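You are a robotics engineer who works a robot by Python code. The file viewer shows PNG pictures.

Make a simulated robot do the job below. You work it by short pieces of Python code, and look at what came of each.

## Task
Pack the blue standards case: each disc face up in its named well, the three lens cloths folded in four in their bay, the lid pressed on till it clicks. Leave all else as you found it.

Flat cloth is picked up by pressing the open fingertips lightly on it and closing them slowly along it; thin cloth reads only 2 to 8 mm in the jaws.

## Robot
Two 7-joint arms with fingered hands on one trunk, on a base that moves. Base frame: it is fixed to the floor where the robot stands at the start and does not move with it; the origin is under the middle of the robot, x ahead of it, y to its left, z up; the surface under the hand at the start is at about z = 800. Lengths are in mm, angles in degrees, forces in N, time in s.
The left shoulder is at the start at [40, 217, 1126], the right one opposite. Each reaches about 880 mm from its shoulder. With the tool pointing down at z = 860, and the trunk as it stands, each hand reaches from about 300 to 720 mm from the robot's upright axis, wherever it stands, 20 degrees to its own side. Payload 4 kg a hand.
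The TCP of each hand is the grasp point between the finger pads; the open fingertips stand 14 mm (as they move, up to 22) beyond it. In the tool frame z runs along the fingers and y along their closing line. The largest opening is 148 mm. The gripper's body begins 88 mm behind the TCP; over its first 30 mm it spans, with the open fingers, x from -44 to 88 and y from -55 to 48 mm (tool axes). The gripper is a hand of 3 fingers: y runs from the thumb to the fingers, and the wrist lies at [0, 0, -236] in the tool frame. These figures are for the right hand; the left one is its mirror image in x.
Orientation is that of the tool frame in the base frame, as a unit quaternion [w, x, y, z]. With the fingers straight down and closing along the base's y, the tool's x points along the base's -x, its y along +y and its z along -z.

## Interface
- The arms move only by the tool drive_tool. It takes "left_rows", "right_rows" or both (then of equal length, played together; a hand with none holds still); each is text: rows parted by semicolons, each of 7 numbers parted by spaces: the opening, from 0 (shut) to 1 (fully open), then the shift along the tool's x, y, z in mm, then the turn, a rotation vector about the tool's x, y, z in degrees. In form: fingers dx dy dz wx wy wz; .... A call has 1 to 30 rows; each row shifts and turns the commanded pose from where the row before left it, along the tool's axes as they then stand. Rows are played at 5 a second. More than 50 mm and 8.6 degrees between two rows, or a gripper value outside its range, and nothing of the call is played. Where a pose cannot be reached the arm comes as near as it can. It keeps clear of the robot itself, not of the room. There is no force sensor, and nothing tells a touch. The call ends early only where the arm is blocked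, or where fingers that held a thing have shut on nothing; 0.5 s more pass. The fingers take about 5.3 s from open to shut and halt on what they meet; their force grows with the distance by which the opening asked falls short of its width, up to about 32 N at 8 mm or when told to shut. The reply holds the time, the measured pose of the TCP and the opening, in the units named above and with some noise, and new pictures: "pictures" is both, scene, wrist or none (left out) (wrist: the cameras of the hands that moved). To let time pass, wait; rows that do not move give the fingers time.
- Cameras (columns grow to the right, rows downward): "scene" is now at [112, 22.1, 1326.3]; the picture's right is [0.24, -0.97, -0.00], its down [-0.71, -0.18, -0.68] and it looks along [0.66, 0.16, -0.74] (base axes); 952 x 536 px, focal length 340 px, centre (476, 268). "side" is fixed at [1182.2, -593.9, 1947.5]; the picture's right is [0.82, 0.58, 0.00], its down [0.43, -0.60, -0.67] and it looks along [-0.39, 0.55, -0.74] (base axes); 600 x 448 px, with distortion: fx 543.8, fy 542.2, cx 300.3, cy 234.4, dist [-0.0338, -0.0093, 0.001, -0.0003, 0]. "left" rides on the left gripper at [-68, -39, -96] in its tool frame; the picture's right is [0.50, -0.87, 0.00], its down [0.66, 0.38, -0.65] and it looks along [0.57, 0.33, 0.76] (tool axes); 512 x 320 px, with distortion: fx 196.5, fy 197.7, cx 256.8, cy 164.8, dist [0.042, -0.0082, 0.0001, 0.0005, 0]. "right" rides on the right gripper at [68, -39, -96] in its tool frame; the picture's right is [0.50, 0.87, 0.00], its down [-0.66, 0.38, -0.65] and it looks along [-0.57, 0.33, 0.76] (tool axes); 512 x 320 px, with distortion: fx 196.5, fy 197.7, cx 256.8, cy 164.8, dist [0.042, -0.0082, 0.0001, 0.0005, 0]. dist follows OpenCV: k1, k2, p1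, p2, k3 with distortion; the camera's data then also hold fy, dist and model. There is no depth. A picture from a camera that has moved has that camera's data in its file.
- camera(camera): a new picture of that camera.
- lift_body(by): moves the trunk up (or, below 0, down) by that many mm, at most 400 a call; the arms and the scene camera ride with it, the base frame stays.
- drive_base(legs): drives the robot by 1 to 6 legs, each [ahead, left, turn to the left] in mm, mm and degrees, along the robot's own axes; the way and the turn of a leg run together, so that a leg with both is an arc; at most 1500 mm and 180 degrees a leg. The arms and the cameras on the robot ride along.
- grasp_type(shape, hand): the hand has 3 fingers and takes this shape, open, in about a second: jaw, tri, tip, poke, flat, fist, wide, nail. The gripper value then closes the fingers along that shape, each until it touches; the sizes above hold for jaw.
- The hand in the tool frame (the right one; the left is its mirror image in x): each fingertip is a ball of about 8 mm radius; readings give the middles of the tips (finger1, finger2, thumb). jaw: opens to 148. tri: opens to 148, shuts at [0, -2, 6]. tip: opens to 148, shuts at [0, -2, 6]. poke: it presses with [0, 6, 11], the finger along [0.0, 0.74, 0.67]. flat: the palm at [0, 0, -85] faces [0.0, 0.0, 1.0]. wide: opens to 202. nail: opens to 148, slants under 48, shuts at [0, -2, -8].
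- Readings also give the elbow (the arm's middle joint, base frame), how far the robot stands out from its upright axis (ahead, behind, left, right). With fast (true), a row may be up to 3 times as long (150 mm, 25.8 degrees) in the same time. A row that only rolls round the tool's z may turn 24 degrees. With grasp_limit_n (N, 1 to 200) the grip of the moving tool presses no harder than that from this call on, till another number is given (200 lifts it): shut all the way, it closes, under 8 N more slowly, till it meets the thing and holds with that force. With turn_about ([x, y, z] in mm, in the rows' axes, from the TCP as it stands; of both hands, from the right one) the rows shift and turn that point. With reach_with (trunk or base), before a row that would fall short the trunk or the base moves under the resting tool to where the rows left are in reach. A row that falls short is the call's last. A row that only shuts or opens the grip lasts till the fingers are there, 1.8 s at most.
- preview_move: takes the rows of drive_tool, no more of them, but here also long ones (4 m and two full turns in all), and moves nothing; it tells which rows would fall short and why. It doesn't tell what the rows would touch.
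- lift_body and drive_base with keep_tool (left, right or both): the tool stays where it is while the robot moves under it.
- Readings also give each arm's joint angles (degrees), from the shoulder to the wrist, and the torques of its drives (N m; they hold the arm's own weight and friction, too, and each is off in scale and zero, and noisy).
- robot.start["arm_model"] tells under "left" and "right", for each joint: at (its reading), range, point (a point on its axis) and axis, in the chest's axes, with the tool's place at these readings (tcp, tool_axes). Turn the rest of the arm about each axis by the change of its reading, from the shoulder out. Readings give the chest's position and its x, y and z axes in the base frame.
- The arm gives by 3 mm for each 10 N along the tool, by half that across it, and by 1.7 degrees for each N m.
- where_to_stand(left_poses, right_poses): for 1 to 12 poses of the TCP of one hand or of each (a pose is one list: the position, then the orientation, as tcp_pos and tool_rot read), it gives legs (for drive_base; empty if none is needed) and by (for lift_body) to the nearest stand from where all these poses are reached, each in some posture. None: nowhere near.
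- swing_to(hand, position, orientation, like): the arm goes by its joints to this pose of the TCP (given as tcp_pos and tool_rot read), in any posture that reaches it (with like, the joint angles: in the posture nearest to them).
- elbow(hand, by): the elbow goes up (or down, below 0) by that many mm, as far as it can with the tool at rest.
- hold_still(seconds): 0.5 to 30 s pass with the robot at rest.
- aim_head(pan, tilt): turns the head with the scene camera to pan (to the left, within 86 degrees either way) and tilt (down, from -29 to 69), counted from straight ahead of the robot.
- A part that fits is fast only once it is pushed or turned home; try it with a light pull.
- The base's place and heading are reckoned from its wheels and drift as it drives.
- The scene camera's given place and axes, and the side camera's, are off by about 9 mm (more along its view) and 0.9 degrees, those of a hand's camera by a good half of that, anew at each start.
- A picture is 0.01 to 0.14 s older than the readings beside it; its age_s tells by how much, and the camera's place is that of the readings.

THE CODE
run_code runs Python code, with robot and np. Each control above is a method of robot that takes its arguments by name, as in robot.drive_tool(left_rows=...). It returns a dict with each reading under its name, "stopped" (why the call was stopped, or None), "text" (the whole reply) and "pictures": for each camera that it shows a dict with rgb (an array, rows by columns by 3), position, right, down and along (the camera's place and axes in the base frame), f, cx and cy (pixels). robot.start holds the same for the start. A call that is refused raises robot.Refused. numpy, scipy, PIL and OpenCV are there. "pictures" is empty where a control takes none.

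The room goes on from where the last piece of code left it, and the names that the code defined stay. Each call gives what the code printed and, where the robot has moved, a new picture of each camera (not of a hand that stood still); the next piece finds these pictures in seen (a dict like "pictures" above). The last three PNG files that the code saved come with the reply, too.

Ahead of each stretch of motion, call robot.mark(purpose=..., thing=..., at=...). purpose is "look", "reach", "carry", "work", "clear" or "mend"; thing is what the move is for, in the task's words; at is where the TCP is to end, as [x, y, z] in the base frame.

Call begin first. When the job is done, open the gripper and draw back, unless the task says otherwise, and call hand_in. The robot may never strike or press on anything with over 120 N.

Request:
begin()

```text
The code runs in /workdir/runs/start0.
time: 0.0
left_tcp_pos: [535.2, 275.8, 975.3]
left_tool_rot: [0.0, 0.0, 1.0, 0.0]
left_grip_width: 147.8
left_shape: jaw
left_fingertips: [[-71.1, 41.5, 6.3], [71.7, 41.0, 6.6], [0.2, -82.4, 5.8]]
left_joint angles: [101.8, 44.6, -92.6, 90.0, -121.2, 117.5, -83.9]
left_joint torques: [17.79, -0.78, 6.38, -1.41, -0.15, -0.09, -0.02]
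left_elbow: [315.0, 452.0, 1182.0]
right_tcp_pos: [440.0, -104.9, 1005.5]
right_tool_rot: [0.0, -0.001, 1.0, 0.001]
right_grip_width: 147.8
right_shape: jaw
right_fingertips: [[71.0, 40.7, 6.8], [-71.2, 41.4, 6.0], [0.0, -82.1, 6.4]]
right_joint angles: [110.3, 30.0, -95.0, 109.5, -106.5, 108.0, 134.0]
right_joint torques: [16.73, -1.74, 5.11, -3.16, -0.29, -0.02, 0.17]
right_elbow: [352.0, -373.0, 1239.0]
trunk travel left (down, up): [-296.0, 209.0]
robot x, y, heading: [-0.8, -0.4, 0.2]
stands out: [630.0, 280.0, 520.0, 430.0]
chest position: [5.3, 0.7, 1125.3]
chest axes: [[1.0, 0.0, -0.0047], [0.0, 1.0, -0.0006], [0.0047, 0.0006, 1.0]]
head pan, tilt: [13.9, 47.0]
at 0 s; pictures: scene, right, left, side
```

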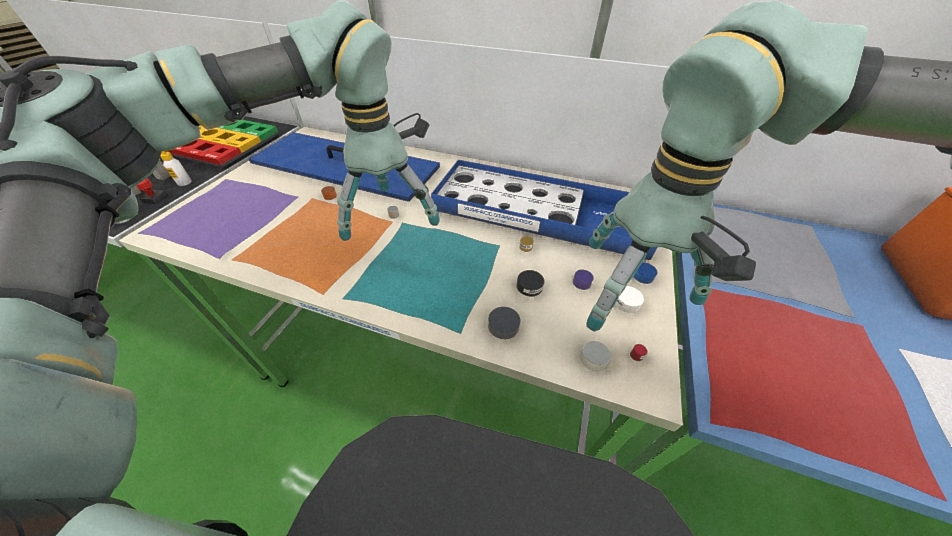

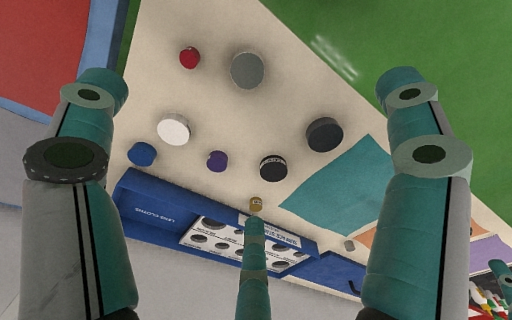

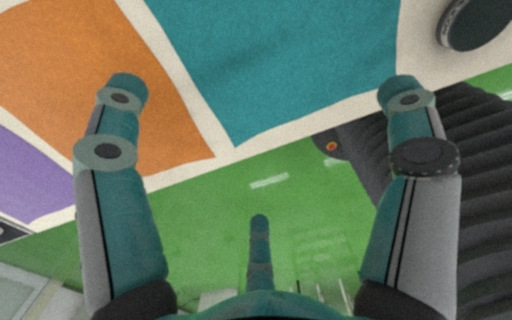

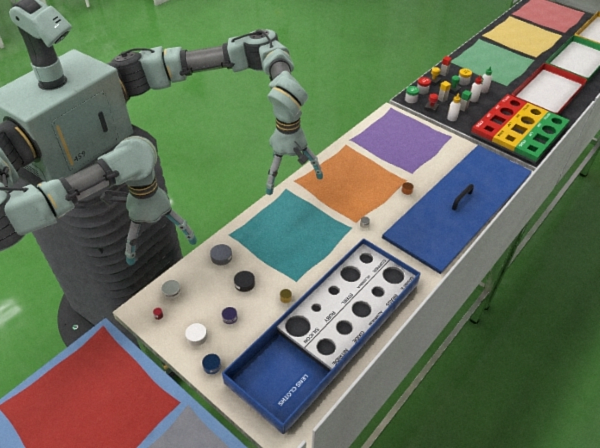

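```python
import cv2, json, os
from PIL import Image
S=robot.start
print(S.keys())
for k,v in S.items():
    if k not in('pictures','text'): print(k, v)
for k,p in S['pictures'].items():
    print(k,{a:(b if a!='rgb' else b.shape) for a,b in p.items()})
    Image.fromarray(p['rgb']).save(f'start_{k}.png')
def crop(p,box,s,name):
    im=p['rgb'] if isinstance(p,dict) else p
    x0,y0,x1,y1=box
    c=cv2.resize(im[y0:y1,x0:x1],None,fx=s,fy=s,interpolation=cv2.INTER_CUBIC)
    Image.fromarray(c).save(name)
crop(S['pictures']['scene'],(420,140,700,390),4,'a.png')
crop(S['pictures']['side'],(130,200,450,448),4,'b.png')
print(os.getcwd())
```

```text
dict_keys(['stopped', 'text', 'time', 'left_tcp_pos', 'left_tool_rot', 'left_grip_width', 'left_shape', 'left_fingertips', 'left_joint angles', 'left_joint torques', 'left_elbow', 'right_tcp_pos', 'right_tool_rot', 'right_grip_width', 'right_shape', 'right_fingertips', 'right_joint angles', 'right_joint torques', 'right_elbow', 'trunk travel left (down, up)', 'robot x, y, heading', 'stands out', 'chest position', 'chest axes', 'head pan, tilt', 'pictures', 'arm_model'])
stopped None
time 0.0
left_tcp_pos [535.2, 275.8, 975.3]
left_tool_rot [0.0, 0.0, 1.0, 0.0]
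left_grip_width 147.8
left_shape jaw
left_fingertips [[-71.1, 41.5, 6.3], [71.7, 41.0, 6.6], [0.2, -82.4, 5.8]]
left_joint angles [101.8, 44.6, -92.6, 90.0, -121.2, 117.5, -83.9]
left_joint torques [17.79, -0.78, 6.38, -1.41, -0.15, -0.09, -0.02]
left_elbow [315.0, 452.0, 1182.0]
right_tcp_pos [440.0, -104.9, 1005.5]
right_tool_rot [0.0, -0.001, 1.0, 0.001]
right_grip_width 147.8
right_shape jaw
right_fingertips [[71.0, 40.7, 6.8], [-71.2, 41.4, 6.0], [0.0, -82.1, 6.4]]
right_joint angles [110.3, 30.0, -95.0, 109.5, -106.5, 108.0, 134.0]
right_joint torques [16.73, -1.74, 5.11, -3.16, -0.29, -0.02, 0.17]
right_elbow [352.0, -373.0, 1239.0]
trunk travel left (down, up) [-296.0, 209.0]
robot x, y, heading [-0.8, -0.4, 0.2]
stands out [630.0, 280.0, 520.0, 430.0]
chest position [5.3, 0.7, 1125.3]
chest axes [[1.0, 0.0, -0.0047], [0.0, 1.0, -0.0006], [0.0047, 0.0006, 1.0]]
head pan, tilt [13.9, 47.0]
arm_model {'left': {'at': [101.84, 44.61, -92.6, 90.02, -121.25, 117.54, -83.86], 'range': [[-66.0, 170.0], [-23.0, 147.0], [-147.0, 147.0], [2.0, 144.0], [-164.0, 164.0], [-164.0, 164.0], [-172.0, 172.0]], 'point': [[34.7, 145.7, 1.1], [34.7, 215.8, 1.1], [110.9, 292.8, 17.5], [309.8, 450.9, 58.9], [392.5, 408.8, 72.5], [523.8, 274.4, 91.8], [524.3, 274.5, 36.8]], 'axis': [[0.0, -1.0, -0.0006], [-0.2097, -0.0006, 0.9778], [-0.696, -0.7022, -0.1497], [0.1784, 0.0329, -0.9834], [-0.6953, 0.7114, -0.1024], [0.0875, 0.8608, 0.5014], [-0.009, -0.0005, 1.0]], 'slides': [False, False, False, False, False, False, False], 'tcp': [526.0, 274.6, -143.8], 'tool_axes': [[-1.0, -0.0007, -0.009], [-0.0007, 1.0, 0.0005], [0.009, 0.0005, -1.0]]}, 'right': {'at': [110.28, 29.97, -94.96, 109.54, -106.48, 108.03, 134.04], 'range': [[-66.0, 170.0], [-23.0, 147.0], [-147.0, 147.0], [2.0, 144.0], [-164.0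, 164.0], [-164.0, 164.0], [-172.0, 172.0]], 'point': [[34.7, -147.1, 0.9], [34.7, -217.3, 0.9], [123.5, -272.0, 34.1], [345.8, -373.9, 114.6], [391.3, -292.2, 123.0], [428.4, -107.0, 120.6], [428.9, -106.8, 65.6]], 'axis': [[0.0, -1.0, -0.0006], [0.351, 0.0006, -0.9364], [0.8112, -0.4998, 0.3037], [-0.3092, 0.0743, 0.9481], [0.1965, 0.9804, -0.0127], [-0.5984, 0.6236, -0.5031], [0.0087, 0.0037, -1.0]], 'slides': [False, False, False, False, False, False, False], 'tcp': [430.4, -106.1, -115.0], 'tool_axes': [[-1.0, -0.0013, -0.0087], [-0.0013, 1.0, 0.0037], [0.0087, 0.0037, -1.0]]}}
scene {'position': array([ 112. ,   22.1, 1326.3]), 'right': array([ 2.407e-01, -9.706e-01, -5.000e-04]), 'down': array([-0.7137, -0.1766, -0.6779]), 'along': array([ 0.6579,  0.1635, -0.7352]), 'f': 340.2, 'cx': 476.0, 'cy': 268.0, 'age_s': 0.11, 'rgb': (536, 952, 3)}
right {'position': array([ 373. , -143.7, 1101.8]), 'right': array([-0.5009,  0.8655,  0.0037]), 'down': array([0.6563, 0.377 , 0.6536]), 'along': array([ 0.5643,  0.3299, -0.7568]), 'f': 196.5, 'cx': 256.8, 'cy': 164.8, 'fy': 197.7, 'dist': array([ 0.042 , -0.0082,  0.0001,  0.0005,  0.    ]), 'model': 'radial', 'age_s': 0.088, 'rgb': (320, 512, 3)}
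left {'position': array([ 602. ,  237. , 1071.7]), 'right': array([-4.994e-01, -8.664e-01,  8.000e-04]), 'down': array([-0.6543,  0.3777,  0.6551]), 'along': array([-0.5678,  0.3265, -0.7556]), 'f': 196.5, 'cx': 256.8, 'cy': 164.8, 'fy': 197.7, 'dist': array([ 0.042 , -0.0082,  0.0001,  0.0005,  0.    ]), 'model': 'radial', 'age_s': 0.113, 'rgb': (320, 512, 3)}
side {'position': array([1182.2, -593.9, 1947.5]), 'right': array([0.816, 0.578, 0.   ]), 'down': array([ 0.4268, -0.6025, -0.6743]), 'along': array([-0.3898,  0.5503, -0.7384]), 'f': 543.8, 'cx': 300.3, 'cy': 234.4, 'fy': 542.2, 'dist': array([-0.0338, -0.0093,  0.001 , -0.0003,  0.    ]), 'model': 'radial', 'age_s': 0.091, 'rgb': (448, 600, 3)}
/workdir/runs/start0
at 0 s; pictures: start_side.png, a.png, b.png
```

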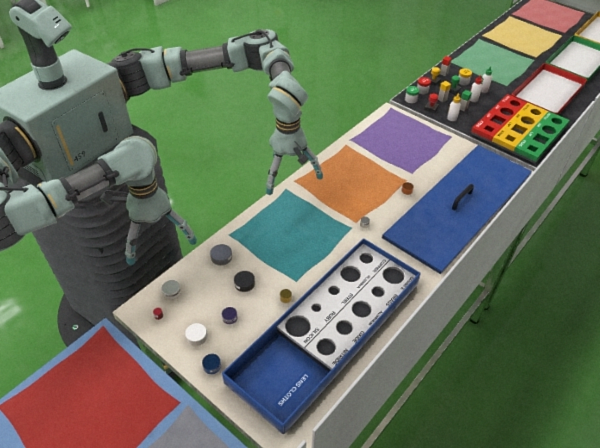

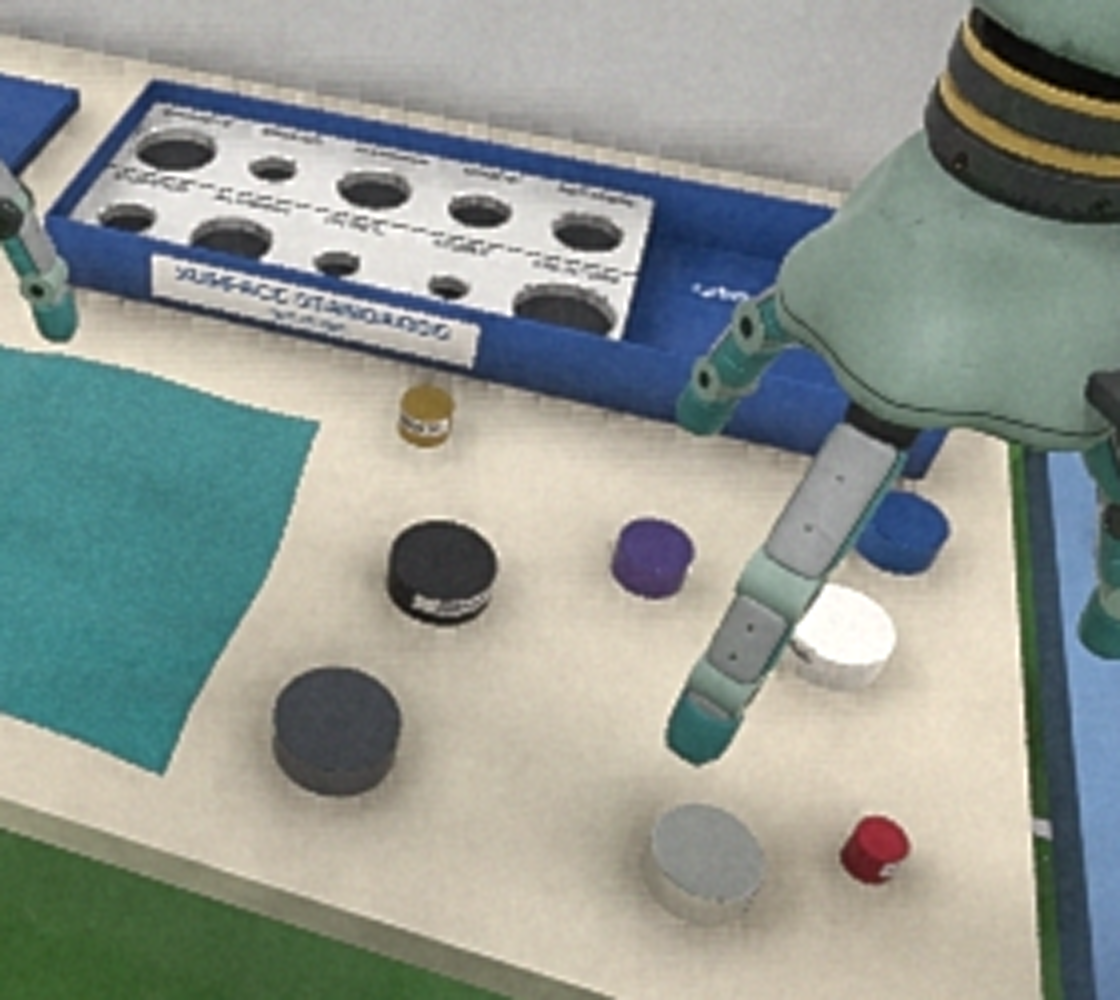

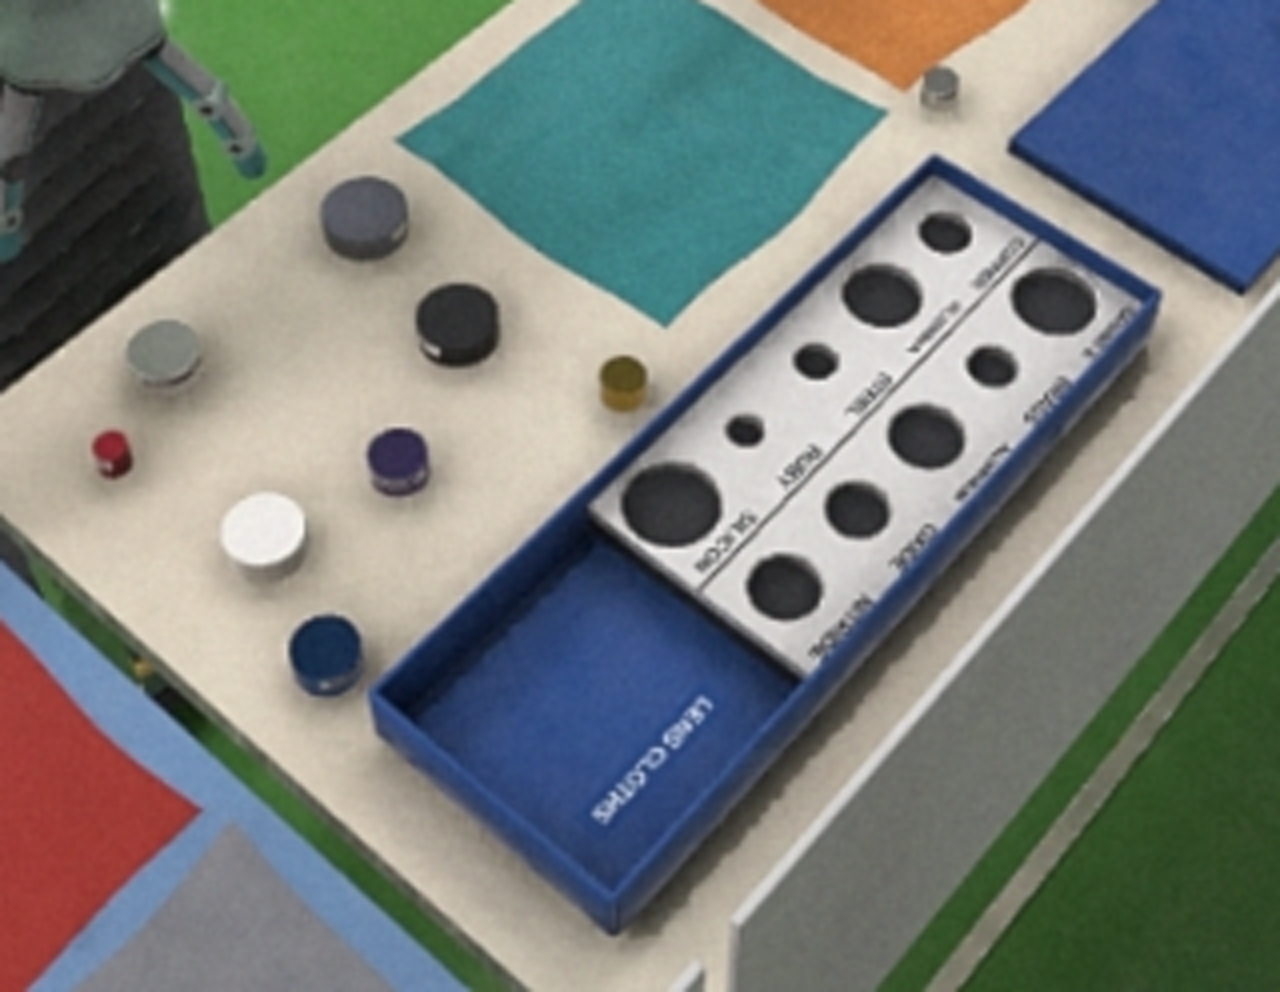

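```python
import time
def avg(cam,n=8):
    ims=[];p=None
    for i in range(n):
        r=robot.camera(camera=cam)
        p=r['pictures'][cam]
        ims.append(p['rgb'].astype(np.float32))
    q=dict(p); q['rgb']=np.clip(np.mean(ims,0)+.5,0,255).astype(np.uint8); q['f32']=np.mean(ims,0)
    return q
t=time.time()
r=robot.camera(camera='scene'); print(r.keys()); print(r['text'])
P0={c:avg(c) for c in ['scene','side','right','left']}
print(time.time()-t)
crop(P0['scene'],(420,140,700,390),4,'a.png')
crop(P0['right'],(110,30,400,300),4,'b.png')
crop(P0['scene'],(110,110,520,350),3,'c.png')
```

```text
dict_keys(['stopped', 'text', 'taken', 'pictures'])
taken
10.83813190460205
at 0 s; pictures: a.png, b.png, c.png
```

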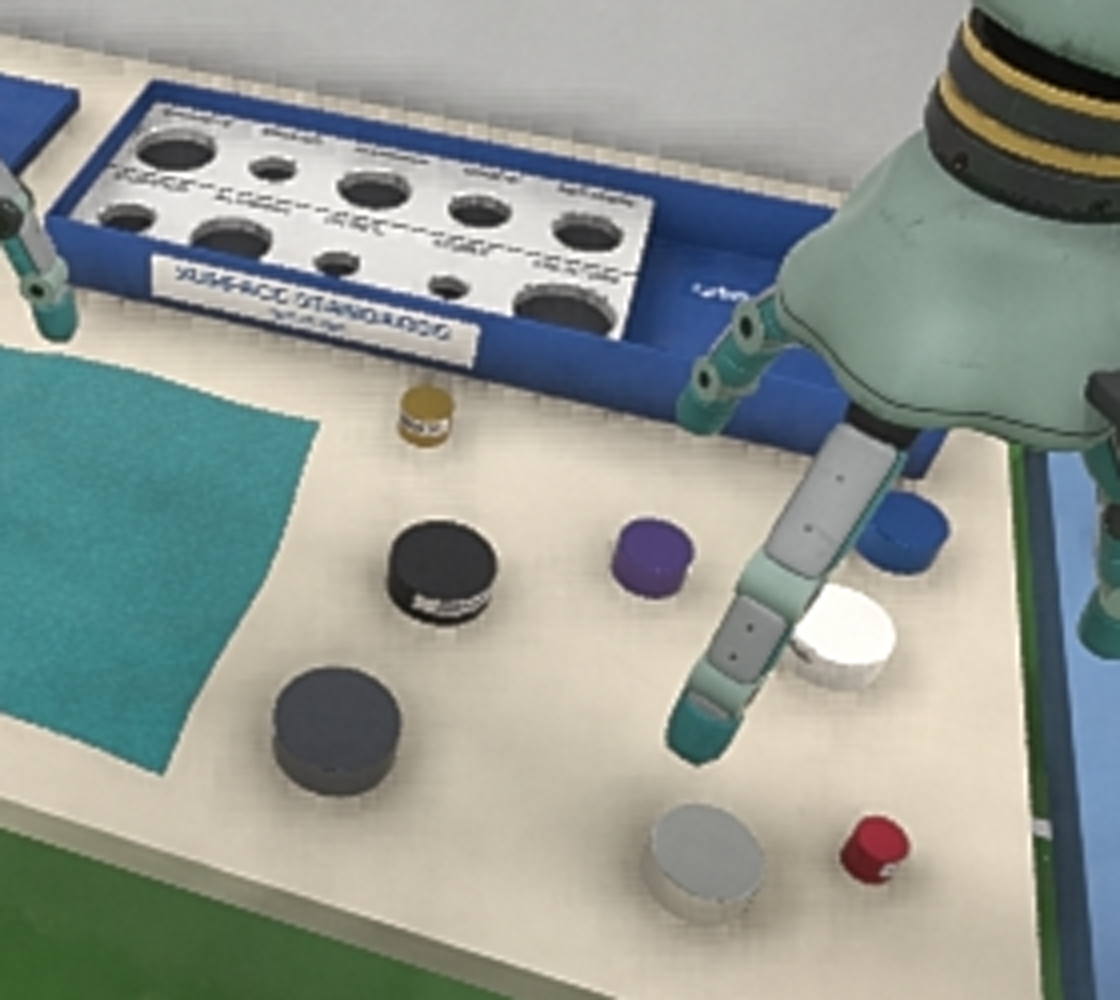

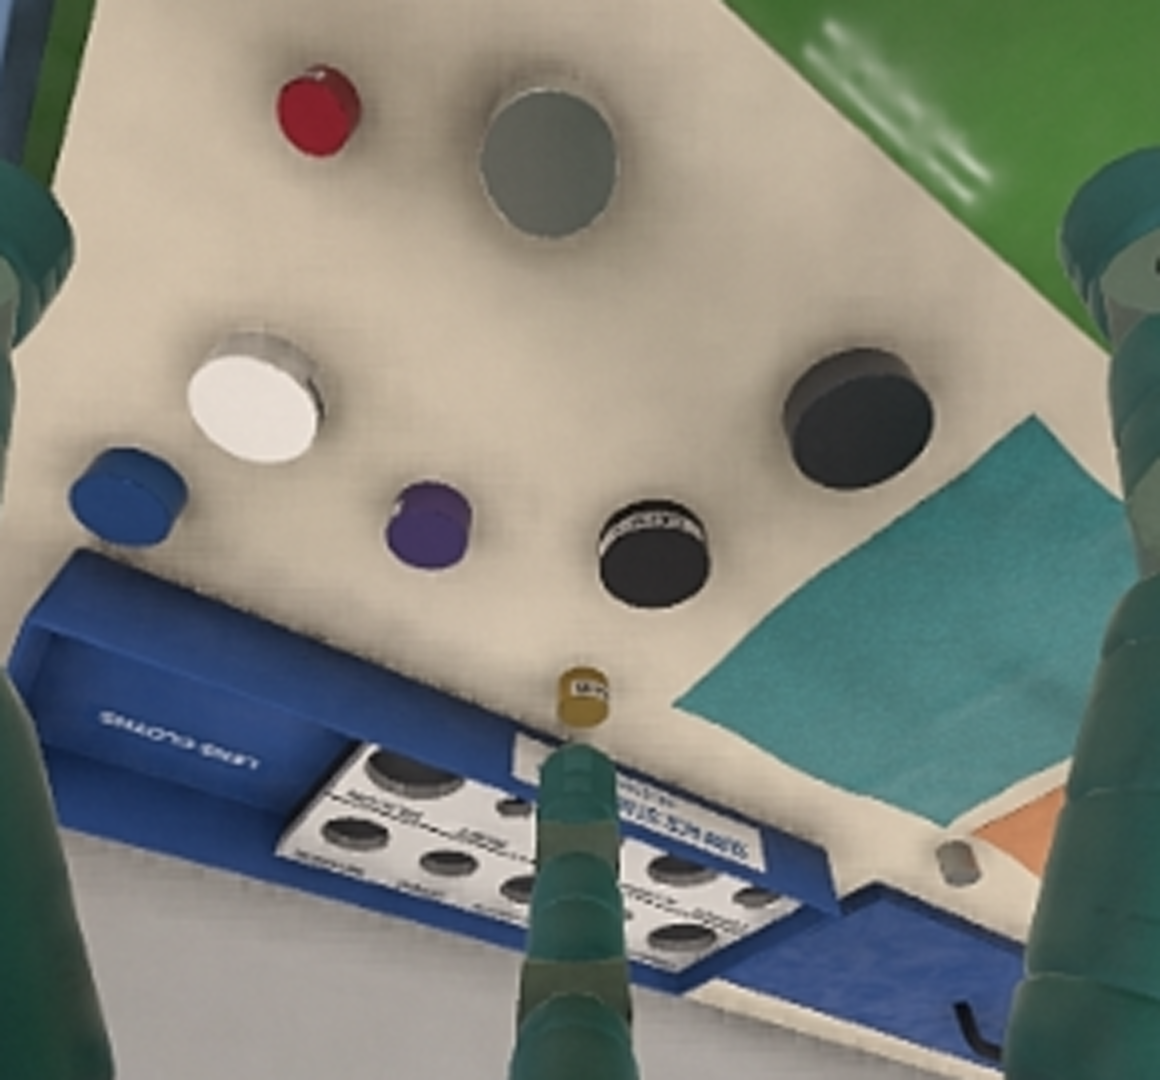

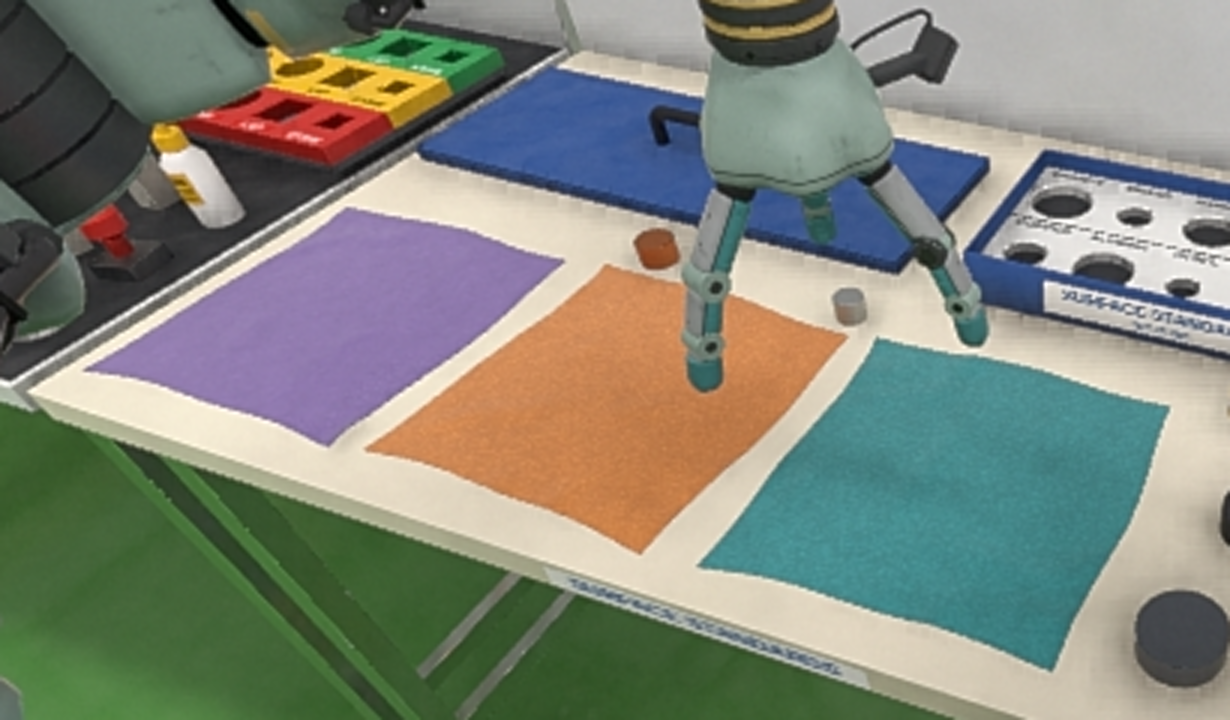

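```python
from scipy.spatial.transform import Rotation as Rot
from scipy.optimize import least_squares
np.set_printoptions(precision=1,suppress=True,linewidth=160)
def camR(p):
    M=np.array([p['right'],p['down'],p['along']],float)
    u,s,vt=np.linalg.svd(M); return u@vt
def Kd(p):
    K=np.array([[p['f'],0,p['cx']],[0,p.get('fy',p['f']),p['cy']],[0,0,1.]])
    return K,np.array(p.get('dist',np.zeros(5)),float)
def proj(p,X):
    X=np.atleast_2d(np.array(X,float)); R=camR(p); K,d=Kd(p)
    Y=(X-p['position'])@R.T
    x=Y[:,0]/Y[:,2]; y=Y[:,1]/Y[:,2]; r2=x*x+y*y
    k=1+d[0]*r2+d[1]*r2**2+d[4]*r2**3
    xd=x*k+2*d[2]*x*y+d[3]*(r2+2*x*x); yd=y*k+d[2]*(r2+2*y*y)+2*d[3]*x*y
    return np.c_[K[0,0]*xd+K[0,2],K[1,1]*yd+K[1,2]]
def ray(p,uv):
    uv=np.atleast_2d(np.array(uv,float)); K,d=Kd(p)
    n=cv2.undistortPointsIter(uv.reshape(-1,1,2),K,d,None,None,(3,50,1e-9)).reshape(-1,2)
    v=np.c_[n,np.ones(len(n))]@camR(p)
    return v/np.linalg.norm(v,axis=1)[:,None]
def onz(p,uv,z):
    v=ray(p,uv); t=(z-p['position'][2])/v[:,2]
    return p['position']+v*t[:,None]
def tri(obs):
    A=np.zeros((3,3));b=np.zeros(3)
    for p,uv in obs:
        v=ray(p,uv)[0]; M=np.eye(3)-np.outer(v,v); A+=M;b+=M@p['position']
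    X=np.linalg.solve(A,b)
    return X,[np.round(proj(p,X)[0]-uv,1) for p,uv in obs]
def gcrop(p,box,s,name,step=10,pts=None,gain=1.0):
    im=p['rgb'] if isinstance(p,dict) else p
    x0,y0,x1,y1=box
    c=cv2.resize(im[y0:y1,x0:x1],None,fx=s,fy=s,interpolation=cv2.INTER_CUBIC)
    if gain!=1: c=np.clip(255*(c/255.)**(1/gain),0,255).astype(np.uint8)
    c=np.ascontiguousarray(c)
    if step:
      for x in range((x0//step+1)*step,x1,step):
        X=int((x-x0+.5)*s); cv2.line(c,(X,0),(X,8),(255,255,0),1)
        if x%(2*step)==0: cv2.putText(c,str(x),(X-12,20),0,.4,(255,0,0),1)
      for y in range((y0//step+1)*step,y1,step):
        Y=int((y-y0+.5)*s); cv2.line(c,(0,Y),(8,Y),(255,255,0),1)
        if y%(2*step)==0: cv2.putText(c,str(y),(10,Y+4),0,.4,(255,0,0),1)
    if pts is not None:
        for u,v in pts:
            cv2.circle(c,(int((u-x0+.5)*s),int((v-y0+.5)*s)),1,(255,0,255),-1)
    Image.fromarray(c).save(name)
def up(box,s,*xy): return np.array([[box[0]+(x+.5)/s-.5,box[1]+(y+.5)/s-.5] for x,y in xy])
sc,sd,rc,lc=P0['scene'],P0['side'],P0['right'],P0['left']
A=lambda *xy: up((420,140),4,*xy)[0]
B=lambda *xy: up((130,200),4,*xy)[0]
Cc=lambda *xy: up((110,110),3,*xy)[0]
Rr=lambda *xy: up((110,30),4,*xy)[0]
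pts={
'teal_nr':[(sc,A((163,774))),(sd,B((397,140))),(rc,Rr((1033,413)))],
'teal_fr':[(sc,A((319,423))),(sd,B((667,327))),(rc,Rr((673,706)))],
'teal_fl':[(sc,Cc((877,338))),(sd,B((888,112))),(rc,Rr((945,828)))],
'case_nl':[(sc,A((48,218))),(sd,B((935,156))),(rc,Rr((838,912)))],
'case_fl':[(sc,A((153,80))),(sd,B((1162,295))),(rc,Rr((682,992)))],
'ruby':[(sc,A((881,840))),(sd,B((112,446))),(rc,Rr((313,118)))],
'alu':[(sc,A((707,853))),(sd,B((164,350))),(rc,Rr((550,163)))],
'si':[(sc,A((337,718))),(sd,B((365,208))),(rc,Rr((862,432)))],
'gran':[(sc,A((442,561))),(sd,B((458,315))),(rc,Rr((655,567)))],
'purple':[(sc,A((654,549))),(sd,B((398,453))),(rc,Rr((427,537)))],
'white':[(sc,A((842,628))),(sd,B((263,528))),(rc,Rr((253,408)))],
'blue':[(sc,A((904,524))),(sd,B((325,648))),(rc,Rr((122,512)))],
'brass':[(sc,A((427,403))),(sd,B((623,375))),(rc,Rr((584,711)))],
}
for k,o in pts.items():
    X,e=tri(o); print(k,X,e, tri(o[:2])[0], tri([o[0],o[2]])[0], tri(o[1:])[0])
gcrop(sd,(220,90,550,300),4,'a.png')
gcrop(sd,(90,200,450,448),4,'b.png')
```

```text
teal_nr [425.4 126.2 807.3] [array([ 1.4, -3.4]), array([0.1, 4. ]), array([ 9.5, -1.2])] [417.9 130.1 811.7] [437.3 133.8 781.3] [431.2 116.5 821. ]
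teal_fr [672.  103.6 805.1] [array([ 1.5, -4.4]), array([-1.1,  3.4]), array([ 5.1, -1.5])] [665.6 110.2 801. ] [692.9 108.6 783.2] [675.7  98.  815.7]
teal_fl [691.8 349.  806.1] [array([ 0.1, -3.8]), array([-0.6,  4.1]), array([ 4.4, -0.4])] [685.7 353.8 805.2] [706.  356.6 790.7] [694.9 344.3 814.4]
case_nl [758.4 292.7 852.1] [array([-0.1, -4.1]), array([-1.1,  4.5]), array([ 4.2, -0.3])] [752.8 298.2 850.5] [770.9 296.  840. ] [761.3 289.7 859.8]
case_fl [934.5 278.9 848.3] [array([-0.5, -3.9]), array([-1.6,  3.8]), array([ 2.4, -0.9])] [931.6 283.9 844.6] [935.5 275.  844.5] [936.8 277.4 855.6]
ruby [ 457.6 -177.4  829.9] [array([ 4.5, -5.6]), array([0.4, 1.6]), array([ 9.3, -6. ])] [ 449.3 -172.1  823.4] [ 495.4 -197.2  755.9] [ 464.  -181.8  846.8]
alu [ 433.  -107.5  829.5] [array([ 4.2, -4.9]), array([0.3, 2.4]), array([ 9.9, -4.6])] [ 424.6 -101.3  826.3] [ 455.7 -112.2  778.8] [ 440.  -114.7  849.9]
si [460.8  54.  828.1] [array([ 2.3, -4. ]), array([-0.1,  3.7]), array([ 9.2, -1.8])] [452.5  59.5 829.4] [477.   60.3 798.1] [466.3  44.3 843.4]
gran [566.2  20.8 826.9] [array([ 2.5, -4.4]), array([-0.8,  3.2]), array([ 7. , -1.7])] [558.9  27.6 823.9] [591.1  25.5 795.3] [570.3  14.1 839.2]
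purple [601.1 -81.  826.5] [array([ 3.2, -4.9]), array([-1.1,  2.2]), array([ 6.9, -2.7])] [594.7 -74.2 819.7] [638.6 -83.4 784.4] [605.4 -86.2 838.6]
white [ 570.3 -167.5  828.8] [array([ 3.4, -5.3]), array([-0.7,  1.2]), array([ 7.1, -4. ])] [ 564.1 -162.3  820.5] [ 629.3 -185.7  757. ] [ 575.2 -171.2  840.8]
blue [ 651.7 -203.6  825.1] [array([ 3.4, -5.4]), array([-0.6,  0.6]), array([ 6.4, -4.7])] [ 646.3 -199.2  814.6] [ 694.  -218.1  784.6] [ 656.7 -207.2  836.5]
brass [679.6  45.2 825.5] [array([ 1.9, -4.2]), array([-1.2,  2.9]), array([ 5.1, -1.6])] [673.9  51.7 820.7] [701.4  48.2 804.5] [683.1  40.2 835.4]
at 0 s; pictures: a.png, b.png
```

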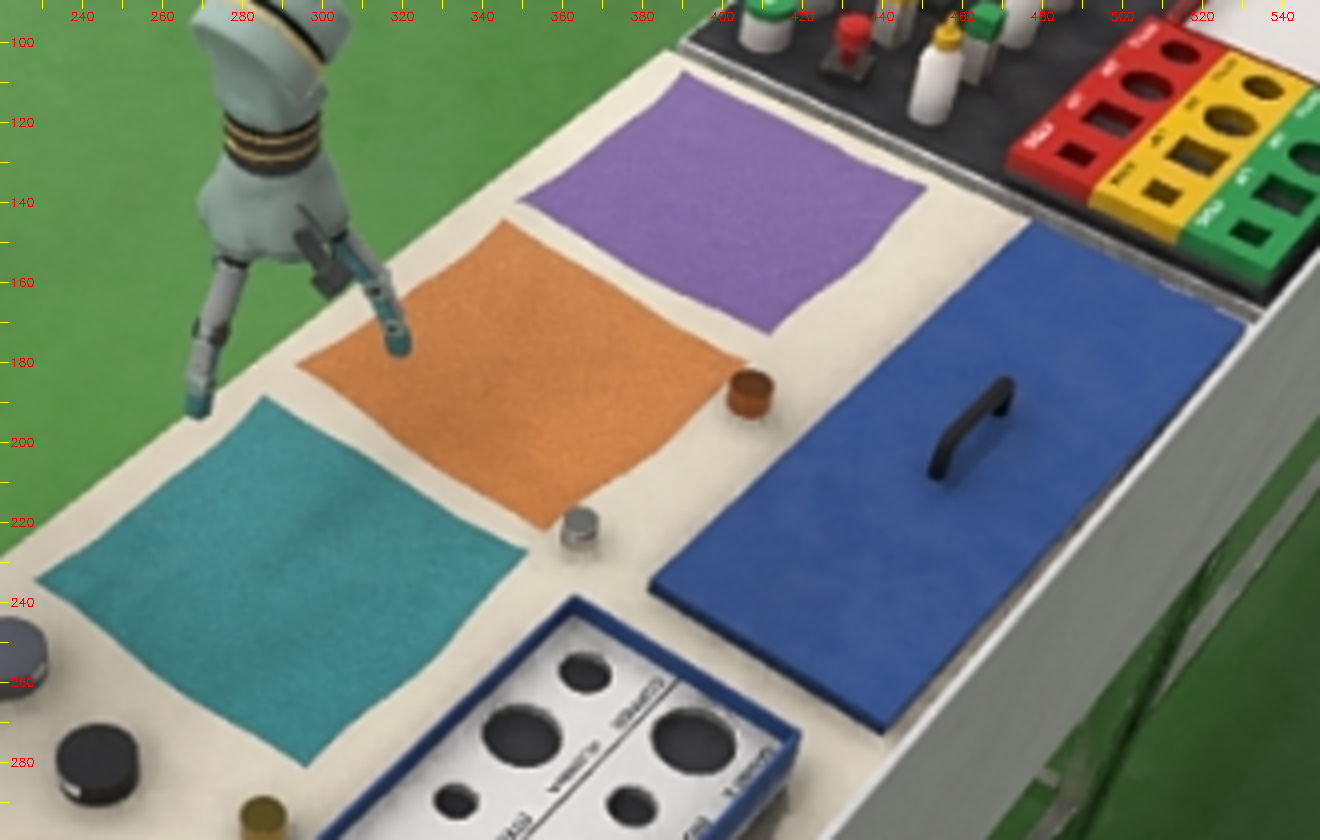

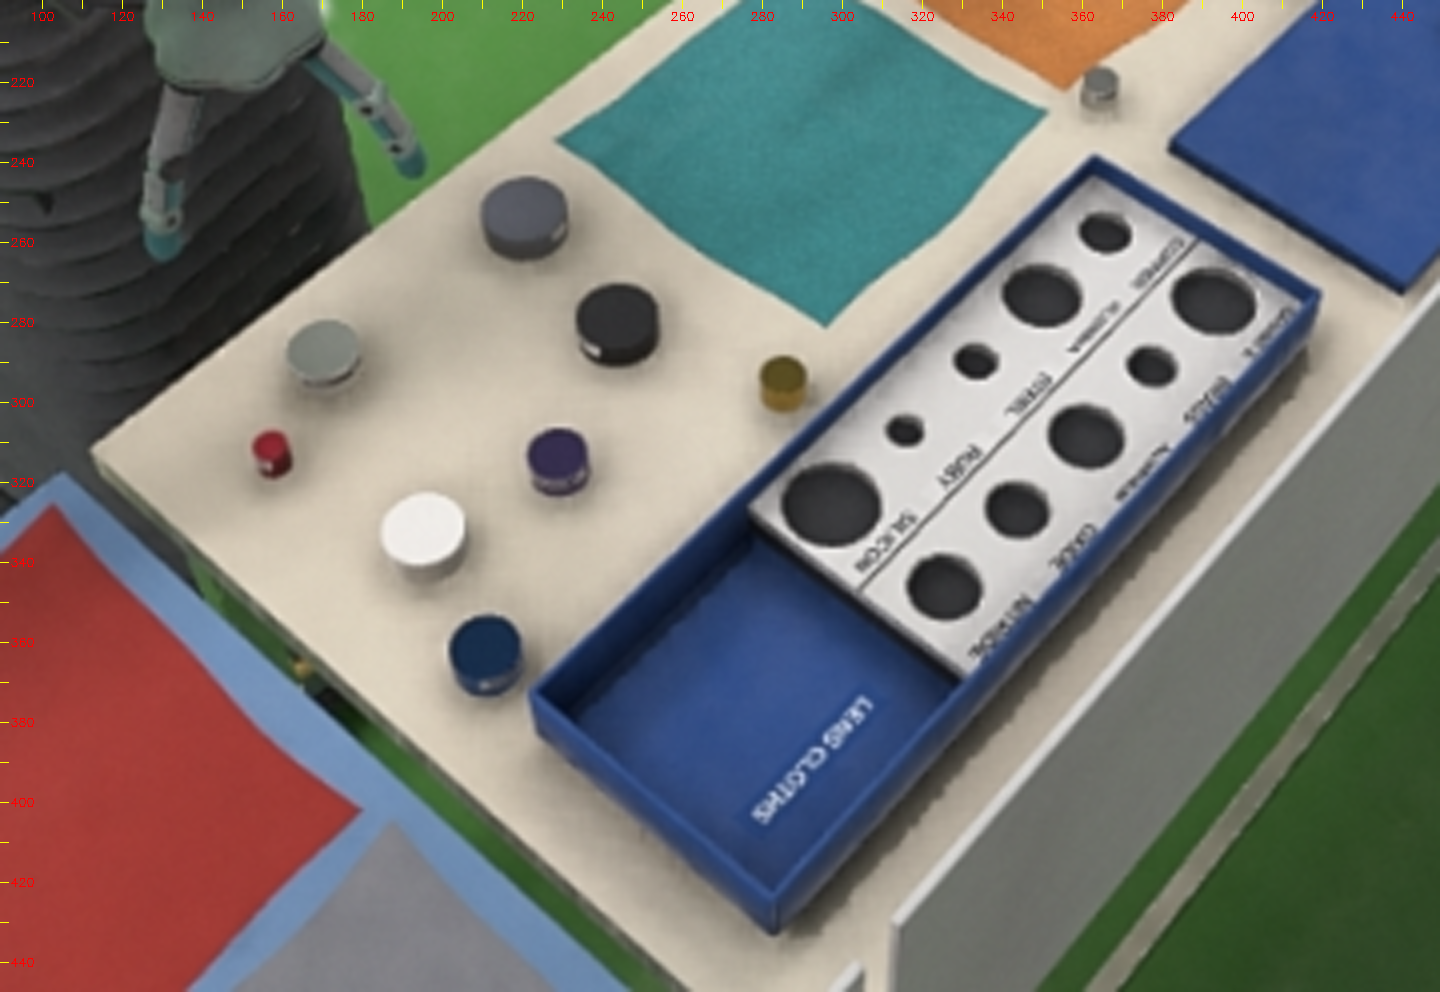

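```python
def Rq(q): return Rot.from_quat([q[1],q[2],q[3],q[0]]).as_matrix()
def tips(r,h):
    return np.array(r[h+'_tcp_pos'])+np.array(r[h+'_fingertips'])@Rq(r[h+'_tool_rot']).T
TL,TR=tips(S,'left'),tips(S,'right')
print(TL,TR)
for nm,p in (('sc',sc),('sd',sd)):
    print(nm,proj(p,np.r_[TL,TR]))
print(proj(rc,TR),proj(lc,TL))
gcrop(sd,(20,90,340,360),4,'a.png',pts=proj(sd,np.r_[TL,TR]),gain=1.6)
gcrop(sc,(320,150,460,260),8,'b.png',pts=proj(sc,np.r_[TL,TR]))
gcrop(sc,(570,210,730,340),8,'c.png',pts=proj(sc,np.r_[TL,TR]))
```

```text
[[606.3 317.3 969. ]
 [463.5 316.8 968.7]
 [535.  193.4 969.5]] [[ 368.9  -64.3  998.8]
 [ 511.1  -63.3  999.6]
 [ 440.2 -187.   998.9]]
sc [[386.5 181. ]
 [349.7 230.1]
 [437.5 214. ]
 [601.4 314.4]
 [600.7 234.4]
 [703.2 287.8]]
sd [[321.6 183.9]
 [278.6 164. ]
 [272.1 199.3]
 [152.1 223.5]
 [195.9 248.7]
 [134.9 269.1]]
[[395.8  85.1]
 [256.8 223.9]
 [115.2  86.1]] [[114.5  85.5]
 [256.7 222.7]
 [398.6  85.5]]
at 0 s; pictures: a.png, b.png, c.png
```

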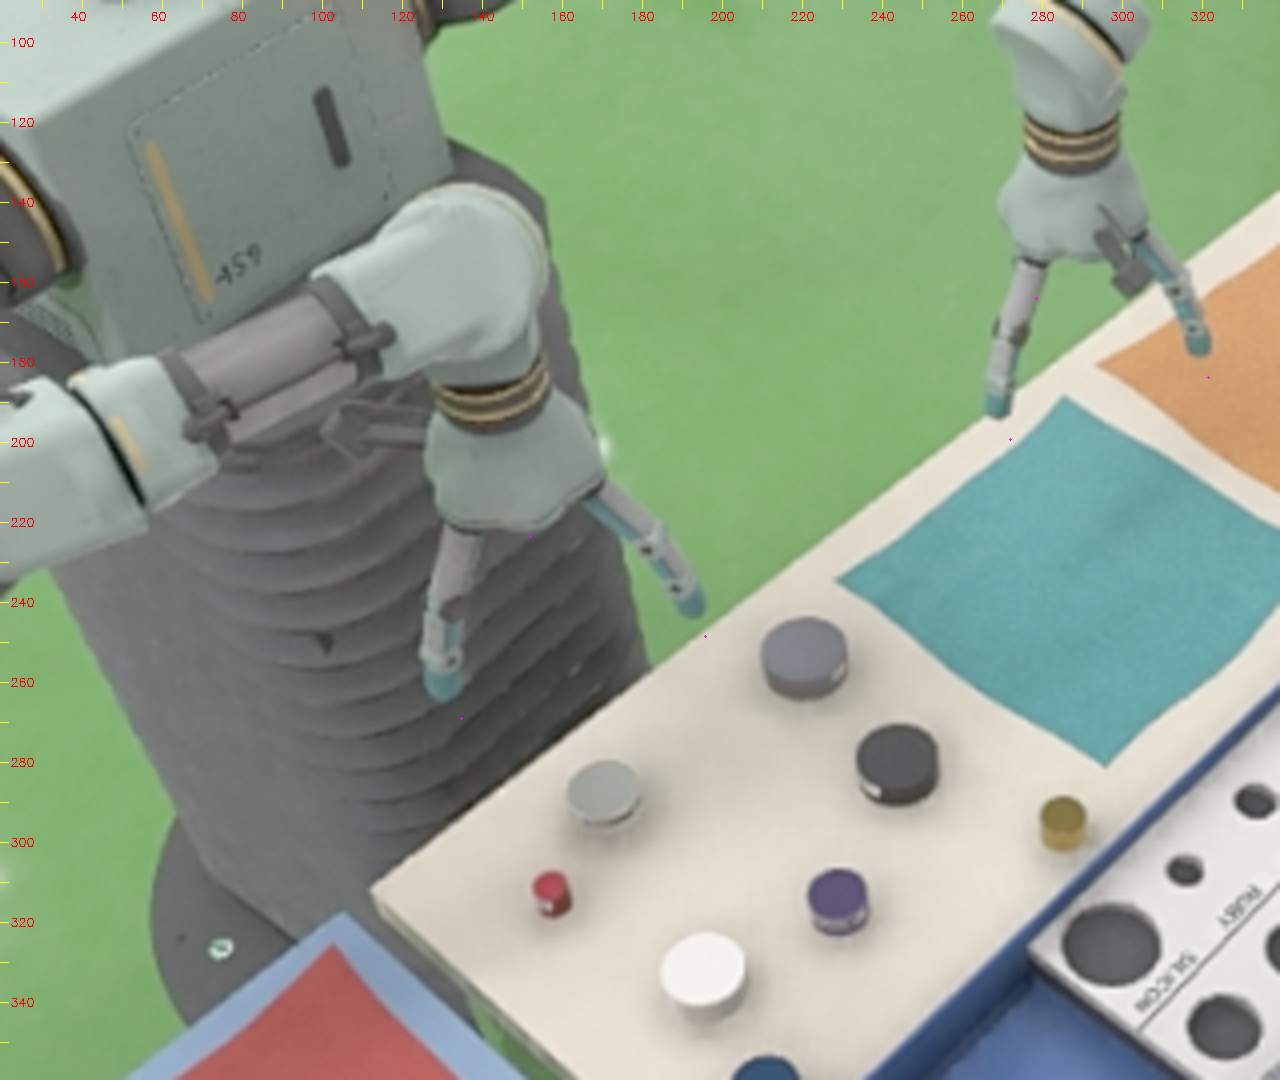

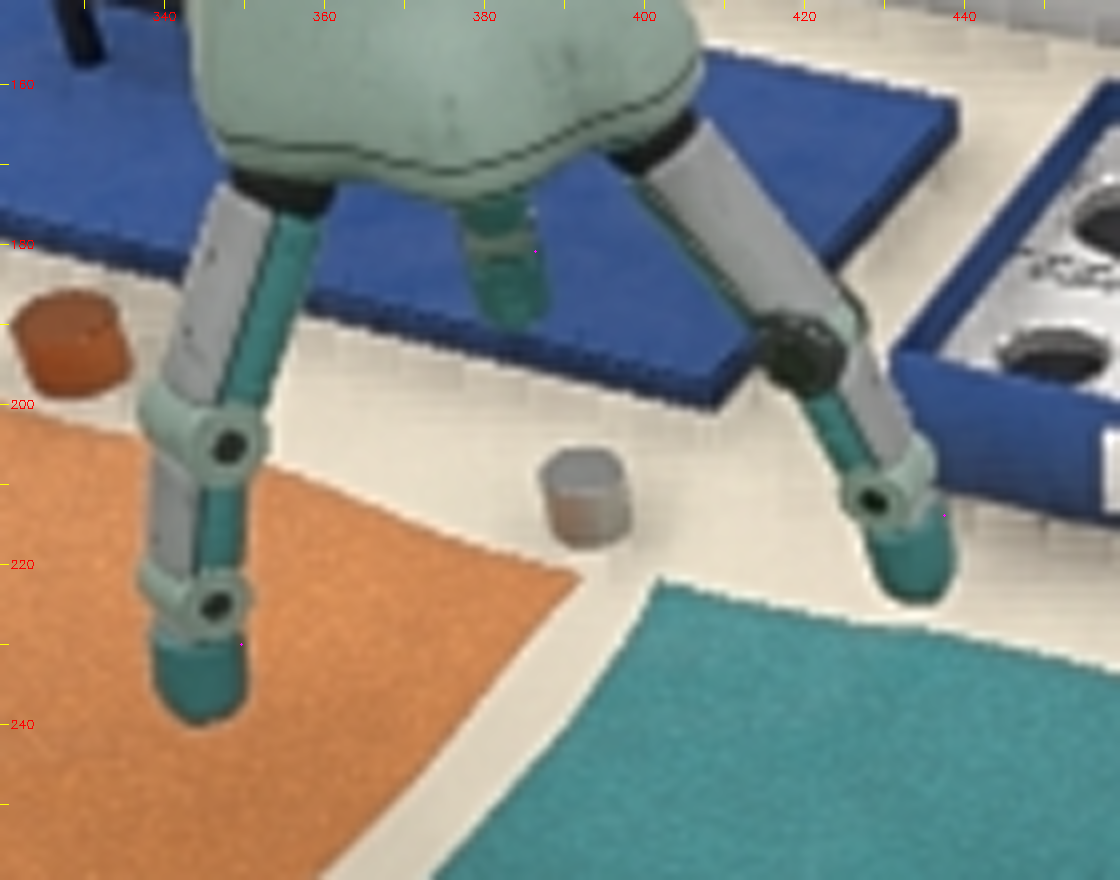

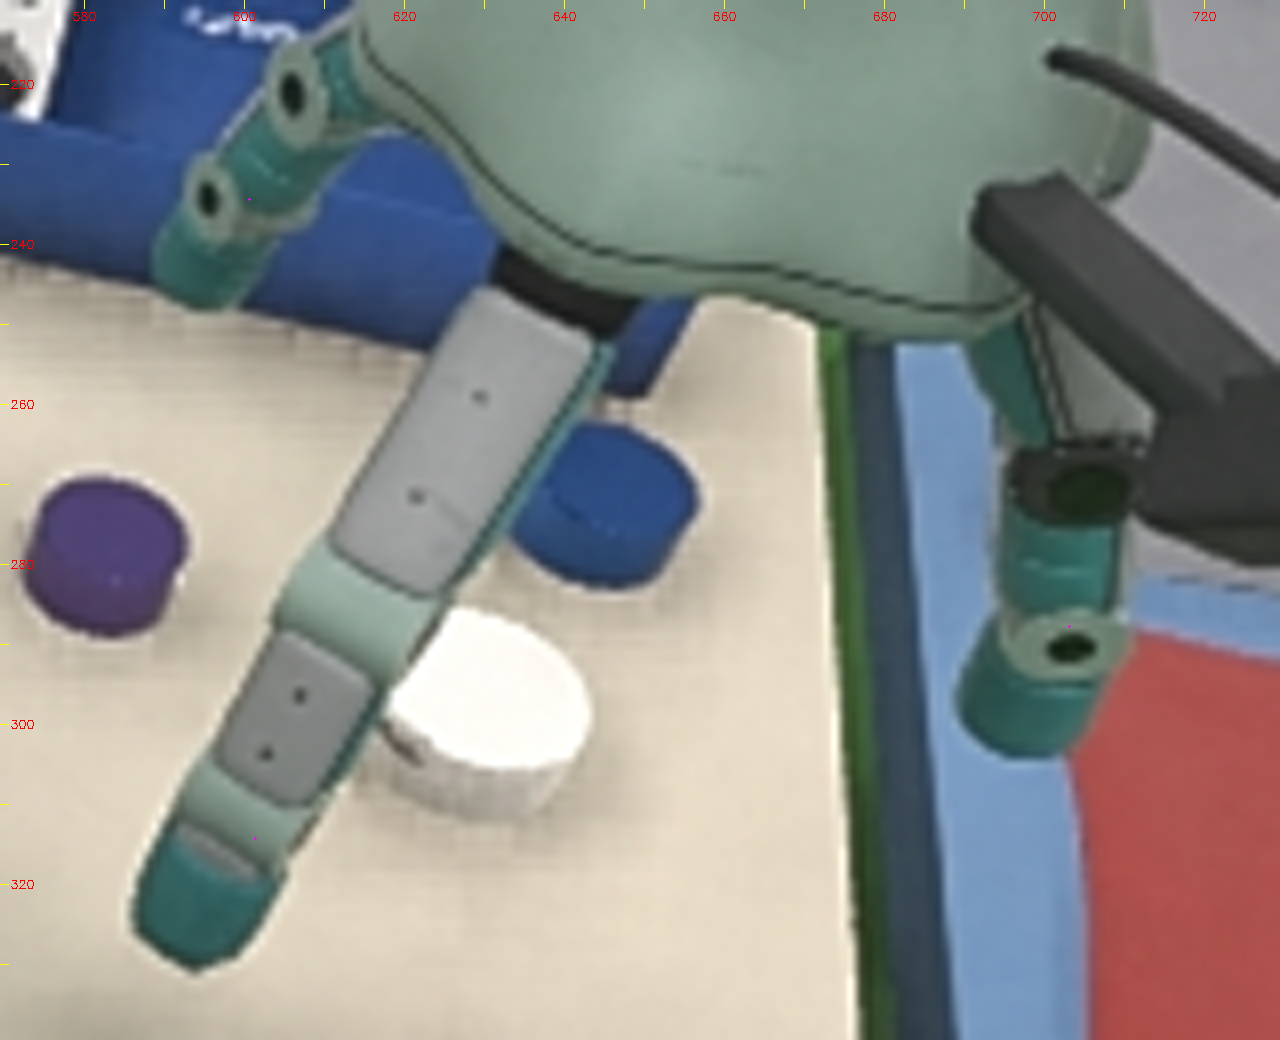

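```python
gcrop(rc,(0,0,512,320),3,'a.png',pts=proj(rc,TR),gain=1.3)
gcrop(lc,(0,0,512,320),3,'b.png',pts=proj(lc,TL),gain=1.3)
gcrop(sc,(480,300,720,460),5,'c.png',gain=1.0)
```

```text
at 0 s; pictures: a.png, b.png, c.png
```

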